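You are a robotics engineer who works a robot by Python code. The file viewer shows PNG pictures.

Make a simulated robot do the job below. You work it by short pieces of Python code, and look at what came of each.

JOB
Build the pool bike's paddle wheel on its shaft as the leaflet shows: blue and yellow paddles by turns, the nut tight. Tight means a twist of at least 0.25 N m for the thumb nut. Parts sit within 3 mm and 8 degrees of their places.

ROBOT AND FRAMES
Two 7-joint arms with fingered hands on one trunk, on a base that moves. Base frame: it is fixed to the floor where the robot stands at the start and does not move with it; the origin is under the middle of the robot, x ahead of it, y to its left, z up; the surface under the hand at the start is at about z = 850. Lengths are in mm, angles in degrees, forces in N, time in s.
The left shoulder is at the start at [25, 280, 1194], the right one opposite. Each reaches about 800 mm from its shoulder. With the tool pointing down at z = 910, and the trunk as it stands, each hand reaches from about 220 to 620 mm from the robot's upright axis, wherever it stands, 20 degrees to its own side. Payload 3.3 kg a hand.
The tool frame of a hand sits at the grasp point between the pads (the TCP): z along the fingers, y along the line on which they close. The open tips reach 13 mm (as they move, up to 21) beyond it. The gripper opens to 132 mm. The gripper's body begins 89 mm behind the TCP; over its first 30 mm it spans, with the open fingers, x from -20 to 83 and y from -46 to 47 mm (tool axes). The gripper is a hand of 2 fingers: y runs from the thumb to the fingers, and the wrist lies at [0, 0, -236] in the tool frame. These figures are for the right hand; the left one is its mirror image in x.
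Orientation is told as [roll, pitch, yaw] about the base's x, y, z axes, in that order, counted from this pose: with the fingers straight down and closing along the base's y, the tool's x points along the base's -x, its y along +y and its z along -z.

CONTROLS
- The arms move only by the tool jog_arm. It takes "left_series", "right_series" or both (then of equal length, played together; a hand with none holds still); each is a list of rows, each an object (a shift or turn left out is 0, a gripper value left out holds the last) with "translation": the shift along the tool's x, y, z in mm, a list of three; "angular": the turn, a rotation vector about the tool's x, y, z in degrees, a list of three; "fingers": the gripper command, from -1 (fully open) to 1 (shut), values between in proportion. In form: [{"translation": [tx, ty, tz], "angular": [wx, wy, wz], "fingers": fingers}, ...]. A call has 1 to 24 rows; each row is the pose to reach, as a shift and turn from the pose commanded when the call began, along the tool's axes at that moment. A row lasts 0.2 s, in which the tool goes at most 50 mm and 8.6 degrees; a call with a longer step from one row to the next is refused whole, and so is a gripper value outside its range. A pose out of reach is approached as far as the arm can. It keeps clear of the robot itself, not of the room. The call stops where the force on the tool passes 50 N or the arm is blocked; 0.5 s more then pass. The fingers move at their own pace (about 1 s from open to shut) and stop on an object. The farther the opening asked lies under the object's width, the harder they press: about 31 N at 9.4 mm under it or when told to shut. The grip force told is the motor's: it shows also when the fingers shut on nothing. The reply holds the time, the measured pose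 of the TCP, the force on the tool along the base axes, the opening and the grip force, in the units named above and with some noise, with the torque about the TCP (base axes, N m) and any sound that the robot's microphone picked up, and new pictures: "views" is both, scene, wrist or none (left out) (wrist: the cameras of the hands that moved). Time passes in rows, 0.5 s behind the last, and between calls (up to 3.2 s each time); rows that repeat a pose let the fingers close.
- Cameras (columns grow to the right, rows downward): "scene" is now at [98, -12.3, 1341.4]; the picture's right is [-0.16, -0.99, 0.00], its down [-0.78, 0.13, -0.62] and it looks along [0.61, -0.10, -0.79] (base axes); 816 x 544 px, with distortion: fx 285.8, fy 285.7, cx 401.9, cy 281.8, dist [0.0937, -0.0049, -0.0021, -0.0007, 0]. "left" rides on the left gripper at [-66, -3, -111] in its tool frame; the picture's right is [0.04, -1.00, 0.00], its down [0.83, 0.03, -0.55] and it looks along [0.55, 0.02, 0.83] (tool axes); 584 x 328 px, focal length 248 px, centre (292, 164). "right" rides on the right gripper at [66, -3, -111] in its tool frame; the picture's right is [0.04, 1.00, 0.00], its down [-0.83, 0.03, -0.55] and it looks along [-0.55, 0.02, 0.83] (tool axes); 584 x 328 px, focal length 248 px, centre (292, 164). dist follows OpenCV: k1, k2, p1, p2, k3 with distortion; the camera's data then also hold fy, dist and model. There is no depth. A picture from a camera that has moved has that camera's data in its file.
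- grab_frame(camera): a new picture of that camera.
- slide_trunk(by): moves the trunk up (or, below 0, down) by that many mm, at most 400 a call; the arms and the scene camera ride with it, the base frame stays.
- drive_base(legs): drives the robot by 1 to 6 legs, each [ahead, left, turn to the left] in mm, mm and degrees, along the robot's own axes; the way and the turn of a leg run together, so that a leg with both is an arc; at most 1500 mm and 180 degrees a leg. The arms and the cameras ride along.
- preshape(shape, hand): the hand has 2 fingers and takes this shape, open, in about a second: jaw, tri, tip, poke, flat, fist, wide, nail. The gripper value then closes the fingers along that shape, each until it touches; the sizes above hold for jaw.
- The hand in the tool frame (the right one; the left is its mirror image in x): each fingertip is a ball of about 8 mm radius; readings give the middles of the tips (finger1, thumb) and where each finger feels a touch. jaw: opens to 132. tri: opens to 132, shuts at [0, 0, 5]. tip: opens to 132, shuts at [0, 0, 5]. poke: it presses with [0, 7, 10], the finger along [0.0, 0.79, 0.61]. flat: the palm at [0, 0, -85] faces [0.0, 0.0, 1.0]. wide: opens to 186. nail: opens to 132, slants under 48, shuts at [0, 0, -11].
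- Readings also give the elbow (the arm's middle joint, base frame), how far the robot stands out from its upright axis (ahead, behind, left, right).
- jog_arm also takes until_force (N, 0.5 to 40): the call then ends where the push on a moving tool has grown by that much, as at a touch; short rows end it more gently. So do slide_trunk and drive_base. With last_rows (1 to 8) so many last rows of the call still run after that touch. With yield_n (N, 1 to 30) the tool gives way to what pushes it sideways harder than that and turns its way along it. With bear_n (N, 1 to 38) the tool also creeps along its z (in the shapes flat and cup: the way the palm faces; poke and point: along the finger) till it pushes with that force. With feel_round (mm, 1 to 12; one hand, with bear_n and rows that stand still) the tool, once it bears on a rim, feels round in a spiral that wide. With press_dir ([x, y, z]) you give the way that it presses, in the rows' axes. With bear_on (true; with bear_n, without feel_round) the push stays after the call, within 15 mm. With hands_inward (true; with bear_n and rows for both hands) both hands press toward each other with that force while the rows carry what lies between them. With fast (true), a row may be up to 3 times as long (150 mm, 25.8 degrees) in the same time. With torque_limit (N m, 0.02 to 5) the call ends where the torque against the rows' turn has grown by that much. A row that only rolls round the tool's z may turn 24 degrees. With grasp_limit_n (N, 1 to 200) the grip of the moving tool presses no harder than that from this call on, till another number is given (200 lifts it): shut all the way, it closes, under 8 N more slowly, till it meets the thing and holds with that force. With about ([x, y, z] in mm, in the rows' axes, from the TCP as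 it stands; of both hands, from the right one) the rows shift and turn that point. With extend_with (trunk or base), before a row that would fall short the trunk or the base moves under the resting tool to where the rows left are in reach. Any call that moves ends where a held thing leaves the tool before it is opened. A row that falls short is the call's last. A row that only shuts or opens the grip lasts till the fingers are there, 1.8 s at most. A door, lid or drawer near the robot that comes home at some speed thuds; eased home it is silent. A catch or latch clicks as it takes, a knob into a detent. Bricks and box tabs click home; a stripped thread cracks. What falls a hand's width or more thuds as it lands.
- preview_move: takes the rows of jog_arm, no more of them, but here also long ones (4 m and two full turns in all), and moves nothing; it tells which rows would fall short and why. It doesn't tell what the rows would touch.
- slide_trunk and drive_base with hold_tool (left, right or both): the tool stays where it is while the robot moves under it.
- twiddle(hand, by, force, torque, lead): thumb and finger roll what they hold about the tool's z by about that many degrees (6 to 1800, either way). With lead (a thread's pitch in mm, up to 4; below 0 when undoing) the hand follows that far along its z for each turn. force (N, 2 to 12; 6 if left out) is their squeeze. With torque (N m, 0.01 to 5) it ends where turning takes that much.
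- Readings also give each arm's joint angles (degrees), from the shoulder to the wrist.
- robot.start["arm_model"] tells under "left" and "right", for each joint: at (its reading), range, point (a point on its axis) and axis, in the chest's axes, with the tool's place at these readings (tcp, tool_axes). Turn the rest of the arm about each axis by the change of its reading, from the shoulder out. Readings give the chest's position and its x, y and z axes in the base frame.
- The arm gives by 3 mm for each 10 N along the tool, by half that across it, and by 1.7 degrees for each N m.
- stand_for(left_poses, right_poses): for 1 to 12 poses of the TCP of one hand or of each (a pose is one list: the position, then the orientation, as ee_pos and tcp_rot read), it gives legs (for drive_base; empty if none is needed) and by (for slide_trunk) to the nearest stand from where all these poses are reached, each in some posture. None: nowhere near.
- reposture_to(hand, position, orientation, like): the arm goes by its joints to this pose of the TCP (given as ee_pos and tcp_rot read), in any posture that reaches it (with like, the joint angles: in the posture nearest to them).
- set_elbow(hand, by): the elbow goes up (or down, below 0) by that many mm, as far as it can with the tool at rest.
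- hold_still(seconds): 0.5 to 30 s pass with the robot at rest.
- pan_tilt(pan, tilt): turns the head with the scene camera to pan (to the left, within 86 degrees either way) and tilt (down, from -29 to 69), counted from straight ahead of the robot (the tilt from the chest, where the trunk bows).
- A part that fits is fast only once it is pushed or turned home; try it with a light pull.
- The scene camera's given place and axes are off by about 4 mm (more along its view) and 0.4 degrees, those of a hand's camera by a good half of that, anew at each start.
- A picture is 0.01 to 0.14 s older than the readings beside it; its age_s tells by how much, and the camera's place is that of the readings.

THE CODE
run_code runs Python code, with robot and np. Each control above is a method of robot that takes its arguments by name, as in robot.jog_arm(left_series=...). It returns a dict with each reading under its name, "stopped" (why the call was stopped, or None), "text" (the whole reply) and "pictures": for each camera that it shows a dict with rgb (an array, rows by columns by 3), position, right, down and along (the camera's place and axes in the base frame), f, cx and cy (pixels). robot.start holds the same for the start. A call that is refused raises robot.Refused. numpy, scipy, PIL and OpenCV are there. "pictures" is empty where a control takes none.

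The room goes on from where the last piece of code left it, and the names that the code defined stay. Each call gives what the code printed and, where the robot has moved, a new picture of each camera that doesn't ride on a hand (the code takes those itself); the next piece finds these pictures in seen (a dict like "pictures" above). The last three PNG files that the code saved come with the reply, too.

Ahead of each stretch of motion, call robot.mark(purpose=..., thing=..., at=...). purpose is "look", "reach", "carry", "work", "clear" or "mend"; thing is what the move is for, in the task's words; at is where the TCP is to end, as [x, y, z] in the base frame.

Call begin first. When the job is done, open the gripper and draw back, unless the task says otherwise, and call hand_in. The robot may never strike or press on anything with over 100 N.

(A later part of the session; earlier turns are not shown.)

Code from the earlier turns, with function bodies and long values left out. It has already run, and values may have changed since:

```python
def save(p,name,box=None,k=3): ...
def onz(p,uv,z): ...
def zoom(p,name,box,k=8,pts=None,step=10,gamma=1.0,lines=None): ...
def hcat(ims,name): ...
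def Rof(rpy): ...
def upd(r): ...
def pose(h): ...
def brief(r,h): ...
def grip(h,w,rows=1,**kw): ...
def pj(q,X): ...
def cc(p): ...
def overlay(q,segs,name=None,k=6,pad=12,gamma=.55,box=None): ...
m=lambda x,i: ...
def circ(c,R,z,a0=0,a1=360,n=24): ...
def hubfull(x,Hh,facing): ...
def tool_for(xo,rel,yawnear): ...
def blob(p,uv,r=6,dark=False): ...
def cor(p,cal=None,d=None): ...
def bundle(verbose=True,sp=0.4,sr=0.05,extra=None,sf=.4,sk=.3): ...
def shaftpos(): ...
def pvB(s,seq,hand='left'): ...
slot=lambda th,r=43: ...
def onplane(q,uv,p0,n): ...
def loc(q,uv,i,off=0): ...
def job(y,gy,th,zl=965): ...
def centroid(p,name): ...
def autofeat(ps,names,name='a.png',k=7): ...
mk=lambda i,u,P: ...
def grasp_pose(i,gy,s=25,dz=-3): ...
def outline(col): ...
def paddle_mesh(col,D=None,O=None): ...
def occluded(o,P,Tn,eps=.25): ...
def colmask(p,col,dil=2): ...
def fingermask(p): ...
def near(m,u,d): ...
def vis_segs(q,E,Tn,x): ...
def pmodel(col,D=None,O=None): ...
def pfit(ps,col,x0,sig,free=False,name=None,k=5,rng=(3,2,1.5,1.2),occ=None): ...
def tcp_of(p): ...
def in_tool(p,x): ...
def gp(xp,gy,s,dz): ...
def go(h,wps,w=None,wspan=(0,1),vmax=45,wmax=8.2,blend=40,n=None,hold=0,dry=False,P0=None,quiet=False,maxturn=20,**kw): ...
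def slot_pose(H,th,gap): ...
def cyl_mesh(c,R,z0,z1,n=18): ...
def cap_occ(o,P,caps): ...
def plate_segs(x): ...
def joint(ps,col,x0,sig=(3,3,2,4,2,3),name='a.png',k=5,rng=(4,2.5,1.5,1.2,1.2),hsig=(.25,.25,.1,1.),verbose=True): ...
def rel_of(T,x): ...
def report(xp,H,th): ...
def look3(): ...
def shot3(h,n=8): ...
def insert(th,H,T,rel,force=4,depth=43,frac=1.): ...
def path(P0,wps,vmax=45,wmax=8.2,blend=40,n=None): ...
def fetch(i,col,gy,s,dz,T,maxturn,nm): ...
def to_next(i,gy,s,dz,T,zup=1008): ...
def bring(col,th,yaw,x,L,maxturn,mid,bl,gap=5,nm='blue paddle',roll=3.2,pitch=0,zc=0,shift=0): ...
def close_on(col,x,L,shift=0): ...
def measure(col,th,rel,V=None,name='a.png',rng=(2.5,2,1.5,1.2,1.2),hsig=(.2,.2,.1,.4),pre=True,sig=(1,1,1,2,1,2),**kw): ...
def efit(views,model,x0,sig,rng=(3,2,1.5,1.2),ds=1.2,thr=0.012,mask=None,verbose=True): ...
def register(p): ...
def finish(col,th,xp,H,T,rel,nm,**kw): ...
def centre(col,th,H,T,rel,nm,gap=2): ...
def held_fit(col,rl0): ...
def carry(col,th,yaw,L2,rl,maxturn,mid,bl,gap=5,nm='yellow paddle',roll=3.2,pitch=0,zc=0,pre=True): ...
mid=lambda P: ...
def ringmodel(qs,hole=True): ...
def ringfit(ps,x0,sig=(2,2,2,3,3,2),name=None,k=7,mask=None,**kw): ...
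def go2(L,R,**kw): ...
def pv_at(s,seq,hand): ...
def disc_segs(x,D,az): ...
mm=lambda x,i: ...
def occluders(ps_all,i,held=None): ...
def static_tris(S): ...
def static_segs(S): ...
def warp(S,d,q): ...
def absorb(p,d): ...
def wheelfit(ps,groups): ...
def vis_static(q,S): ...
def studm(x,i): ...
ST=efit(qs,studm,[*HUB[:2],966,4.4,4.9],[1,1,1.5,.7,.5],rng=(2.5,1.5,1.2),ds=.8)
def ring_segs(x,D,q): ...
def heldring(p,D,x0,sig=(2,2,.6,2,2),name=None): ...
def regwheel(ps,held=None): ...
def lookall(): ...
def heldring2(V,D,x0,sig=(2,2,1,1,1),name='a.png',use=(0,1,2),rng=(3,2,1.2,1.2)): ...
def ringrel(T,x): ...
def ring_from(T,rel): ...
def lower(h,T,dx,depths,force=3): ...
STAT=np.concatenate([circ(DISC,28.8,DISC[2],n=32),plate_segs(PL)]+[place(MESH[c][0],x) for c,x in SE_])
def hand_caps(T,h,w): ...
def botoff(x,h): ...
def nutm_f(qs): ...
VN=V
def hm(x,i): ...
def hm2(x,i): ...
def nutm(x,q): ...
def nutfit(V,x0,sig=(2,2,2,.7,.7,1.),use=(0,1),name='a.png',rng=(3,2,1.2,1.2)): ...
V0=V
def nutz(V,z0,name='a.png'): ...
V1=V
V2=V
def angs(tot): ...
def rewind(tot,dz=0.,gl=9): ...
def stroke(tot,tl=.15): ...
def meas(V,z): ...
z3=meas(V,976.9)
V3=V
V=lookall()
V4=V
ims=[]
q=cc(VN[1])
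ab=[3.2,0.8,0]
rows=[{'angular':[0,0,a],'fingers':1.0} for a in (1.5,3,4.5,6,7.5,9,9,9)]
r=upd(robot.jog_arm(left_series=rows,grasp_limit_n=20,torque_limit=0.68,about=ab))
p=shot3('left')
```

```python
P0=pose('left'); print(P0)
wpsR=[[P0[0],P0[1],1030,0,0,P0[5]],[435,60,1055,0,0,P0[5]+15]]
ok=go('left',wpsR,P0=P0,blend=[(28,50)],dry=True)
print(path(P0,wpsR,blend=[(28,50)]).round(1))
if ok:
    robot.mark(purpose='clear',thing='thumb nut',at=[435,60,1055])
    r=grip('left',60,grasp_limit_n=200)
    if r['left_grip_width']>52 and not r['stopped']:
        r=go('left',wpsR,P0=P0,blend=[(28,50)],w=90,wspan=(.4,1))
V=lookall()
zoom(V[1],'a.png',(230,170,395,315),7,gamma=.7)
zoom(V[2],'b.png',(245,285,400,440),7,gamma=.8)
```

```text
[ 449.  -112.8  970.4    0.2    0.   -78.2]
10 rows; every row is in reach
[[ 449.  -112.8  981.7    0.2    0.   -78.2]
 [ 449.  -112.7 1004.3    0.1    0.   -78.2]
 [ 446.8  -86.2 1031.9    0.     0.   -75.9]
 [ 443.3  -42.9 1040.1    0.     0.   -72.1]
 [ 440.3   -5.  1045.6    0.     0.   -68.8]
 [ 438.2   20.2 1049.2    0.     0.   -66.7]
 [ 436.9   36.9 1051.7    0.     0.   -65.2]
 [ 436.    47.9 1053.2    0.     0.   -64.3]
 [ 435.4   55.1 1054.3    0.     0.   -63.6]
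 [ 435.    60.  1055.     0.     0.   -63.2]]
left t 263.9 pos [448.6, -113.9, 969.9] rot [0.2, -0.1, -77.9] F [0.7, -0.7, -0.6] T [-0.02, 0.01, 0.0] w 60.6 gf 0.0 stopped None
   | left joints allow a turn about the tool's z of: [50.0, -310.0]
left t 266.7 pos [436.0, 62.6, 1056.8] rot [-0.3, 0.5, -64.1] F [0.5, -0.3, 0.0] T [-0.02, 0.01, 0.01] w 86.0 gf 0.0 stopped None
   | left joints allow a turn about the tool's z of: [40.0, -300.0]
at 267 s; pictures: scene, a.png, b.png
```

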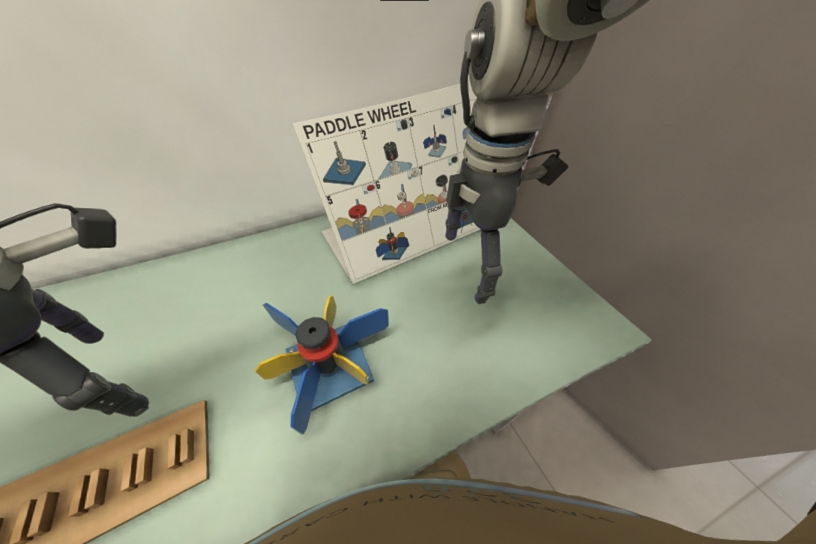

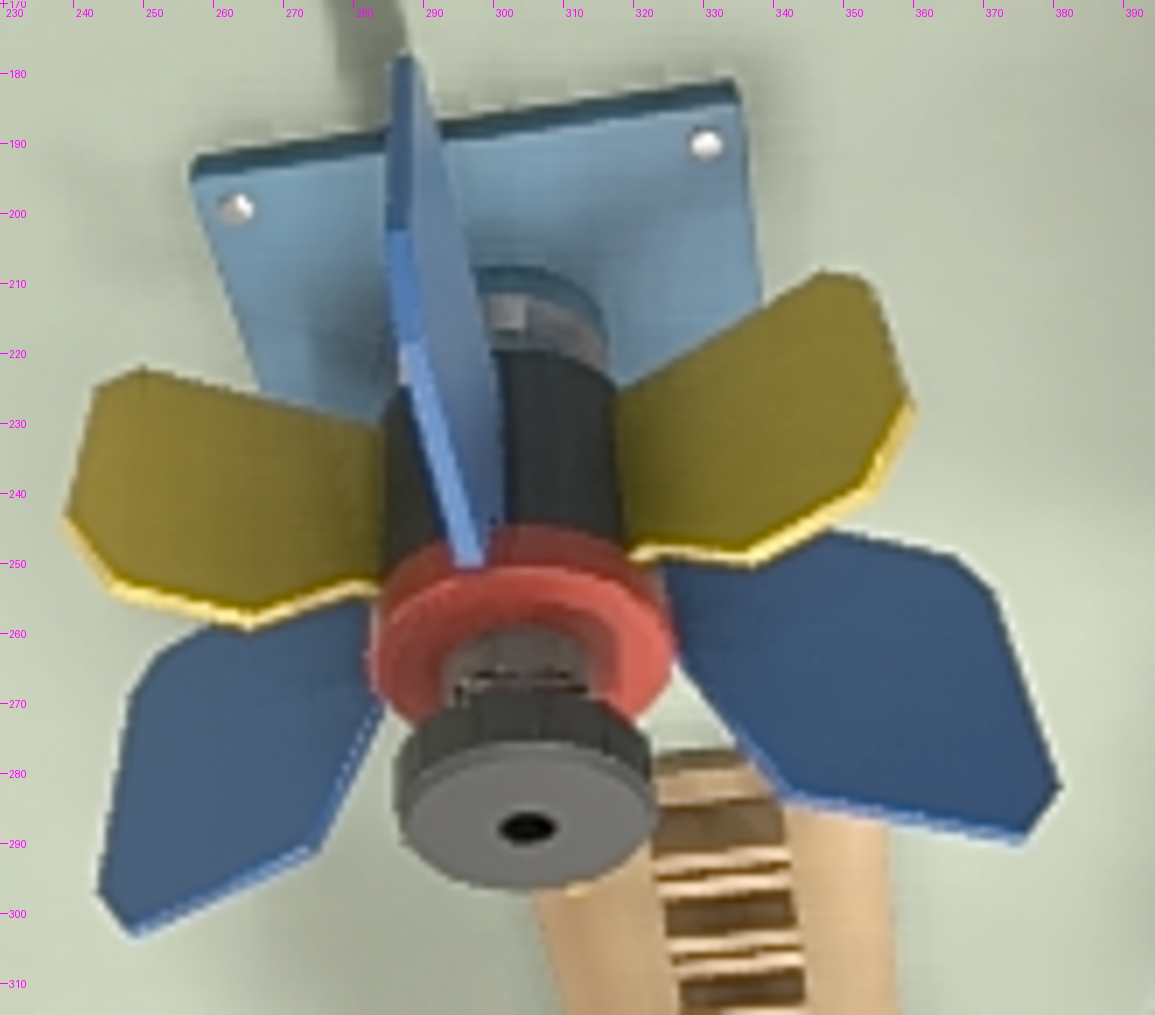

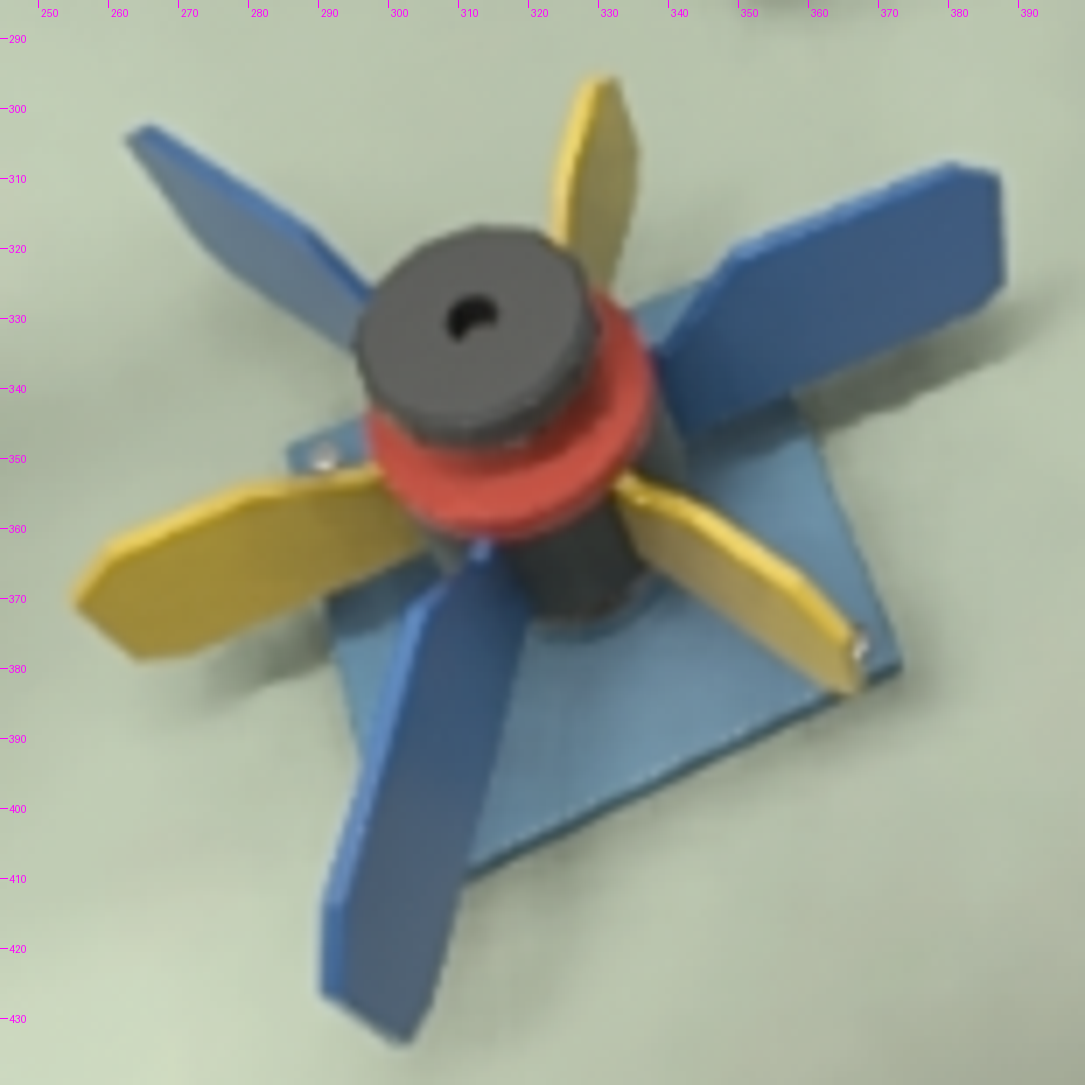

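```python
VF=V
for p in V[1:]: pass
regwheel(V,held=(np.array([447.,-109,975.8]),24,22)) if False else None
try:
    regwheel(V,held=(np.array([447.,-109,975.8]),24,22))
except Exception as e:
    print('reg',e)
xf=nutfit(V,[447.05,-109.05,975.8,0,0,11.35],sig=(1,1,2,1,1,.3),use=(1,2),name='c.png')
ims=[overlay(cc(V[i]),np.concatenate([warp(STAT,np.zeros(6),cc(V[i])),circ(ST,13.9,953.2),circ(ST,29,944.6)]),k=5,gamma=.7) for i in (1,2)]
hcat(ims,'a.png')
hcat([zoom(V[2],None,(285,85,480,290),4,gamma=1),zoom(V[1],None,(285,252,325,285),16,gamma=.6)],'b.png')
```

```text
numpy/_core/fromnumeric.py:3860: RuntimeWarning: Mean of empty slice.
  return _methods._mean(a, axis=axis, dtype=dtype,
numpy/_core/_methods.py:144: RuntimeWarning: invalid value encountered in scalar divide
  ret = ret.dtype.type(ret / rcount)
left shift [0. 0. 0. 0. 0. 0.] n 0 med nan
right shift [ 0.16 -1.06  0.92  0.01  0.02 -0.07] n 682 med 0.19
scene shift [-2.06  0.02 -2.4  -0.    0.03 -0.03] n 805 med 0.13
fit [ 446.88 -109.24  976.24    1.03    0.14   11.4 ] +- [0.13 0.15 0.15 0.41 0.44 0.2 ] n [156, 156] med px 0.18
at 267 s; pictures: c.png, a.png, b.png
```

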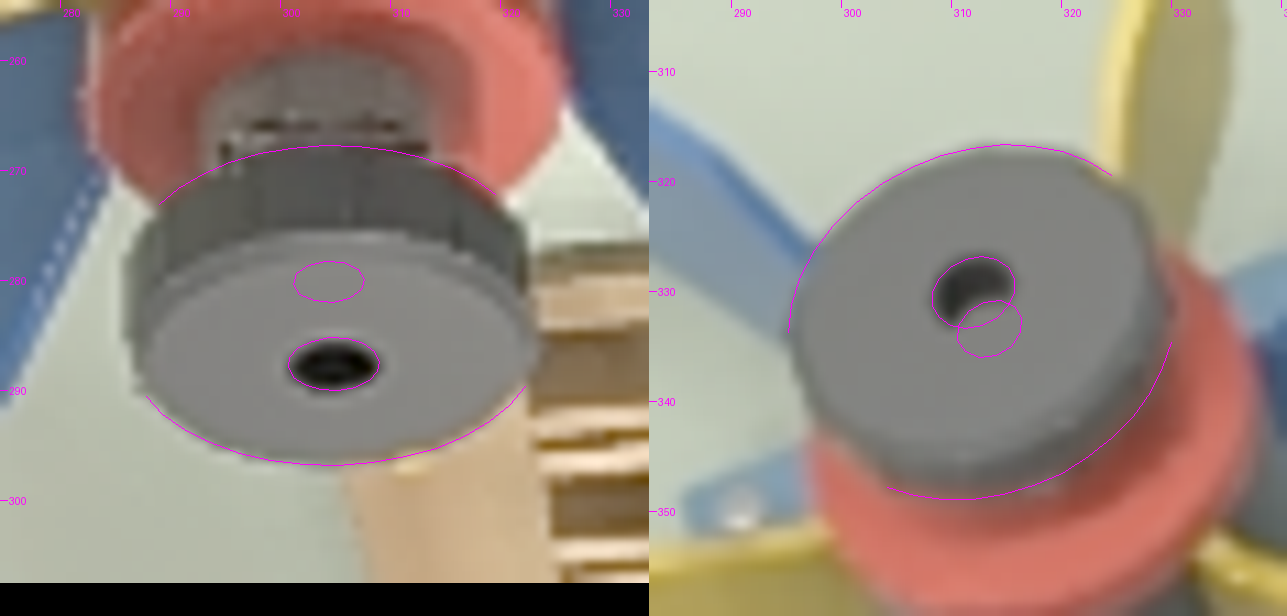

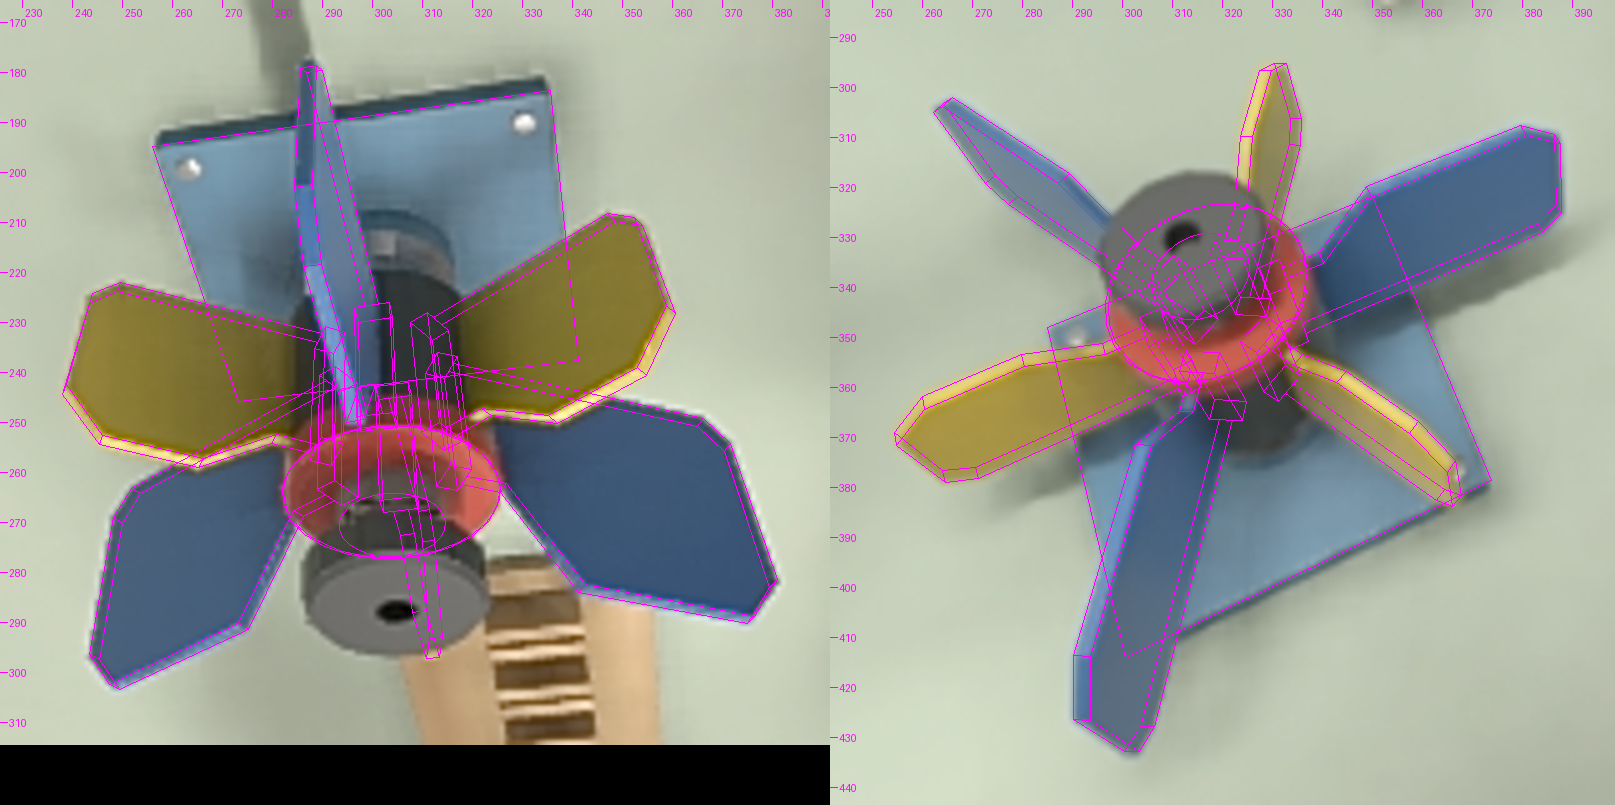

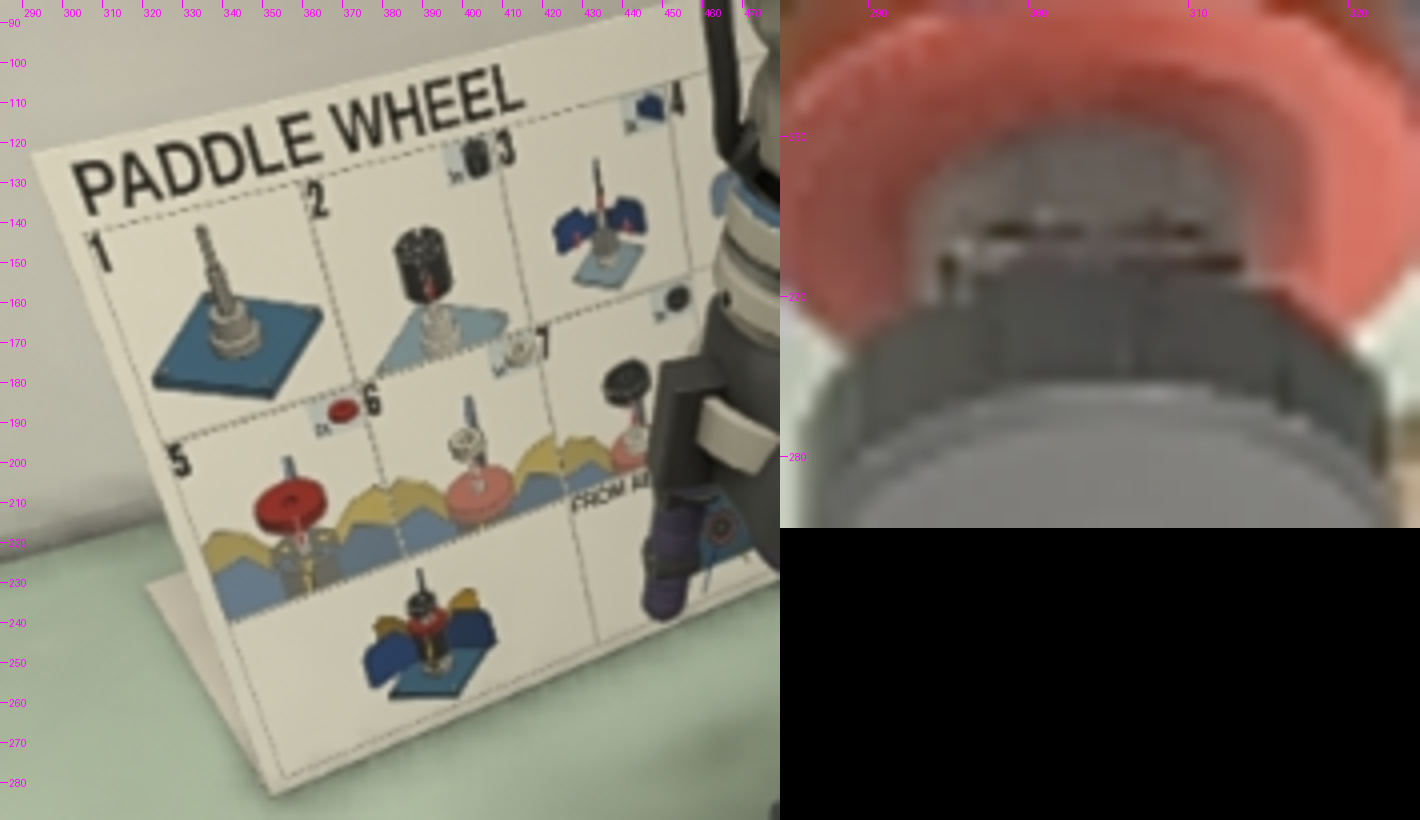

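Request:
hand_in()

```text
Handed in.
```

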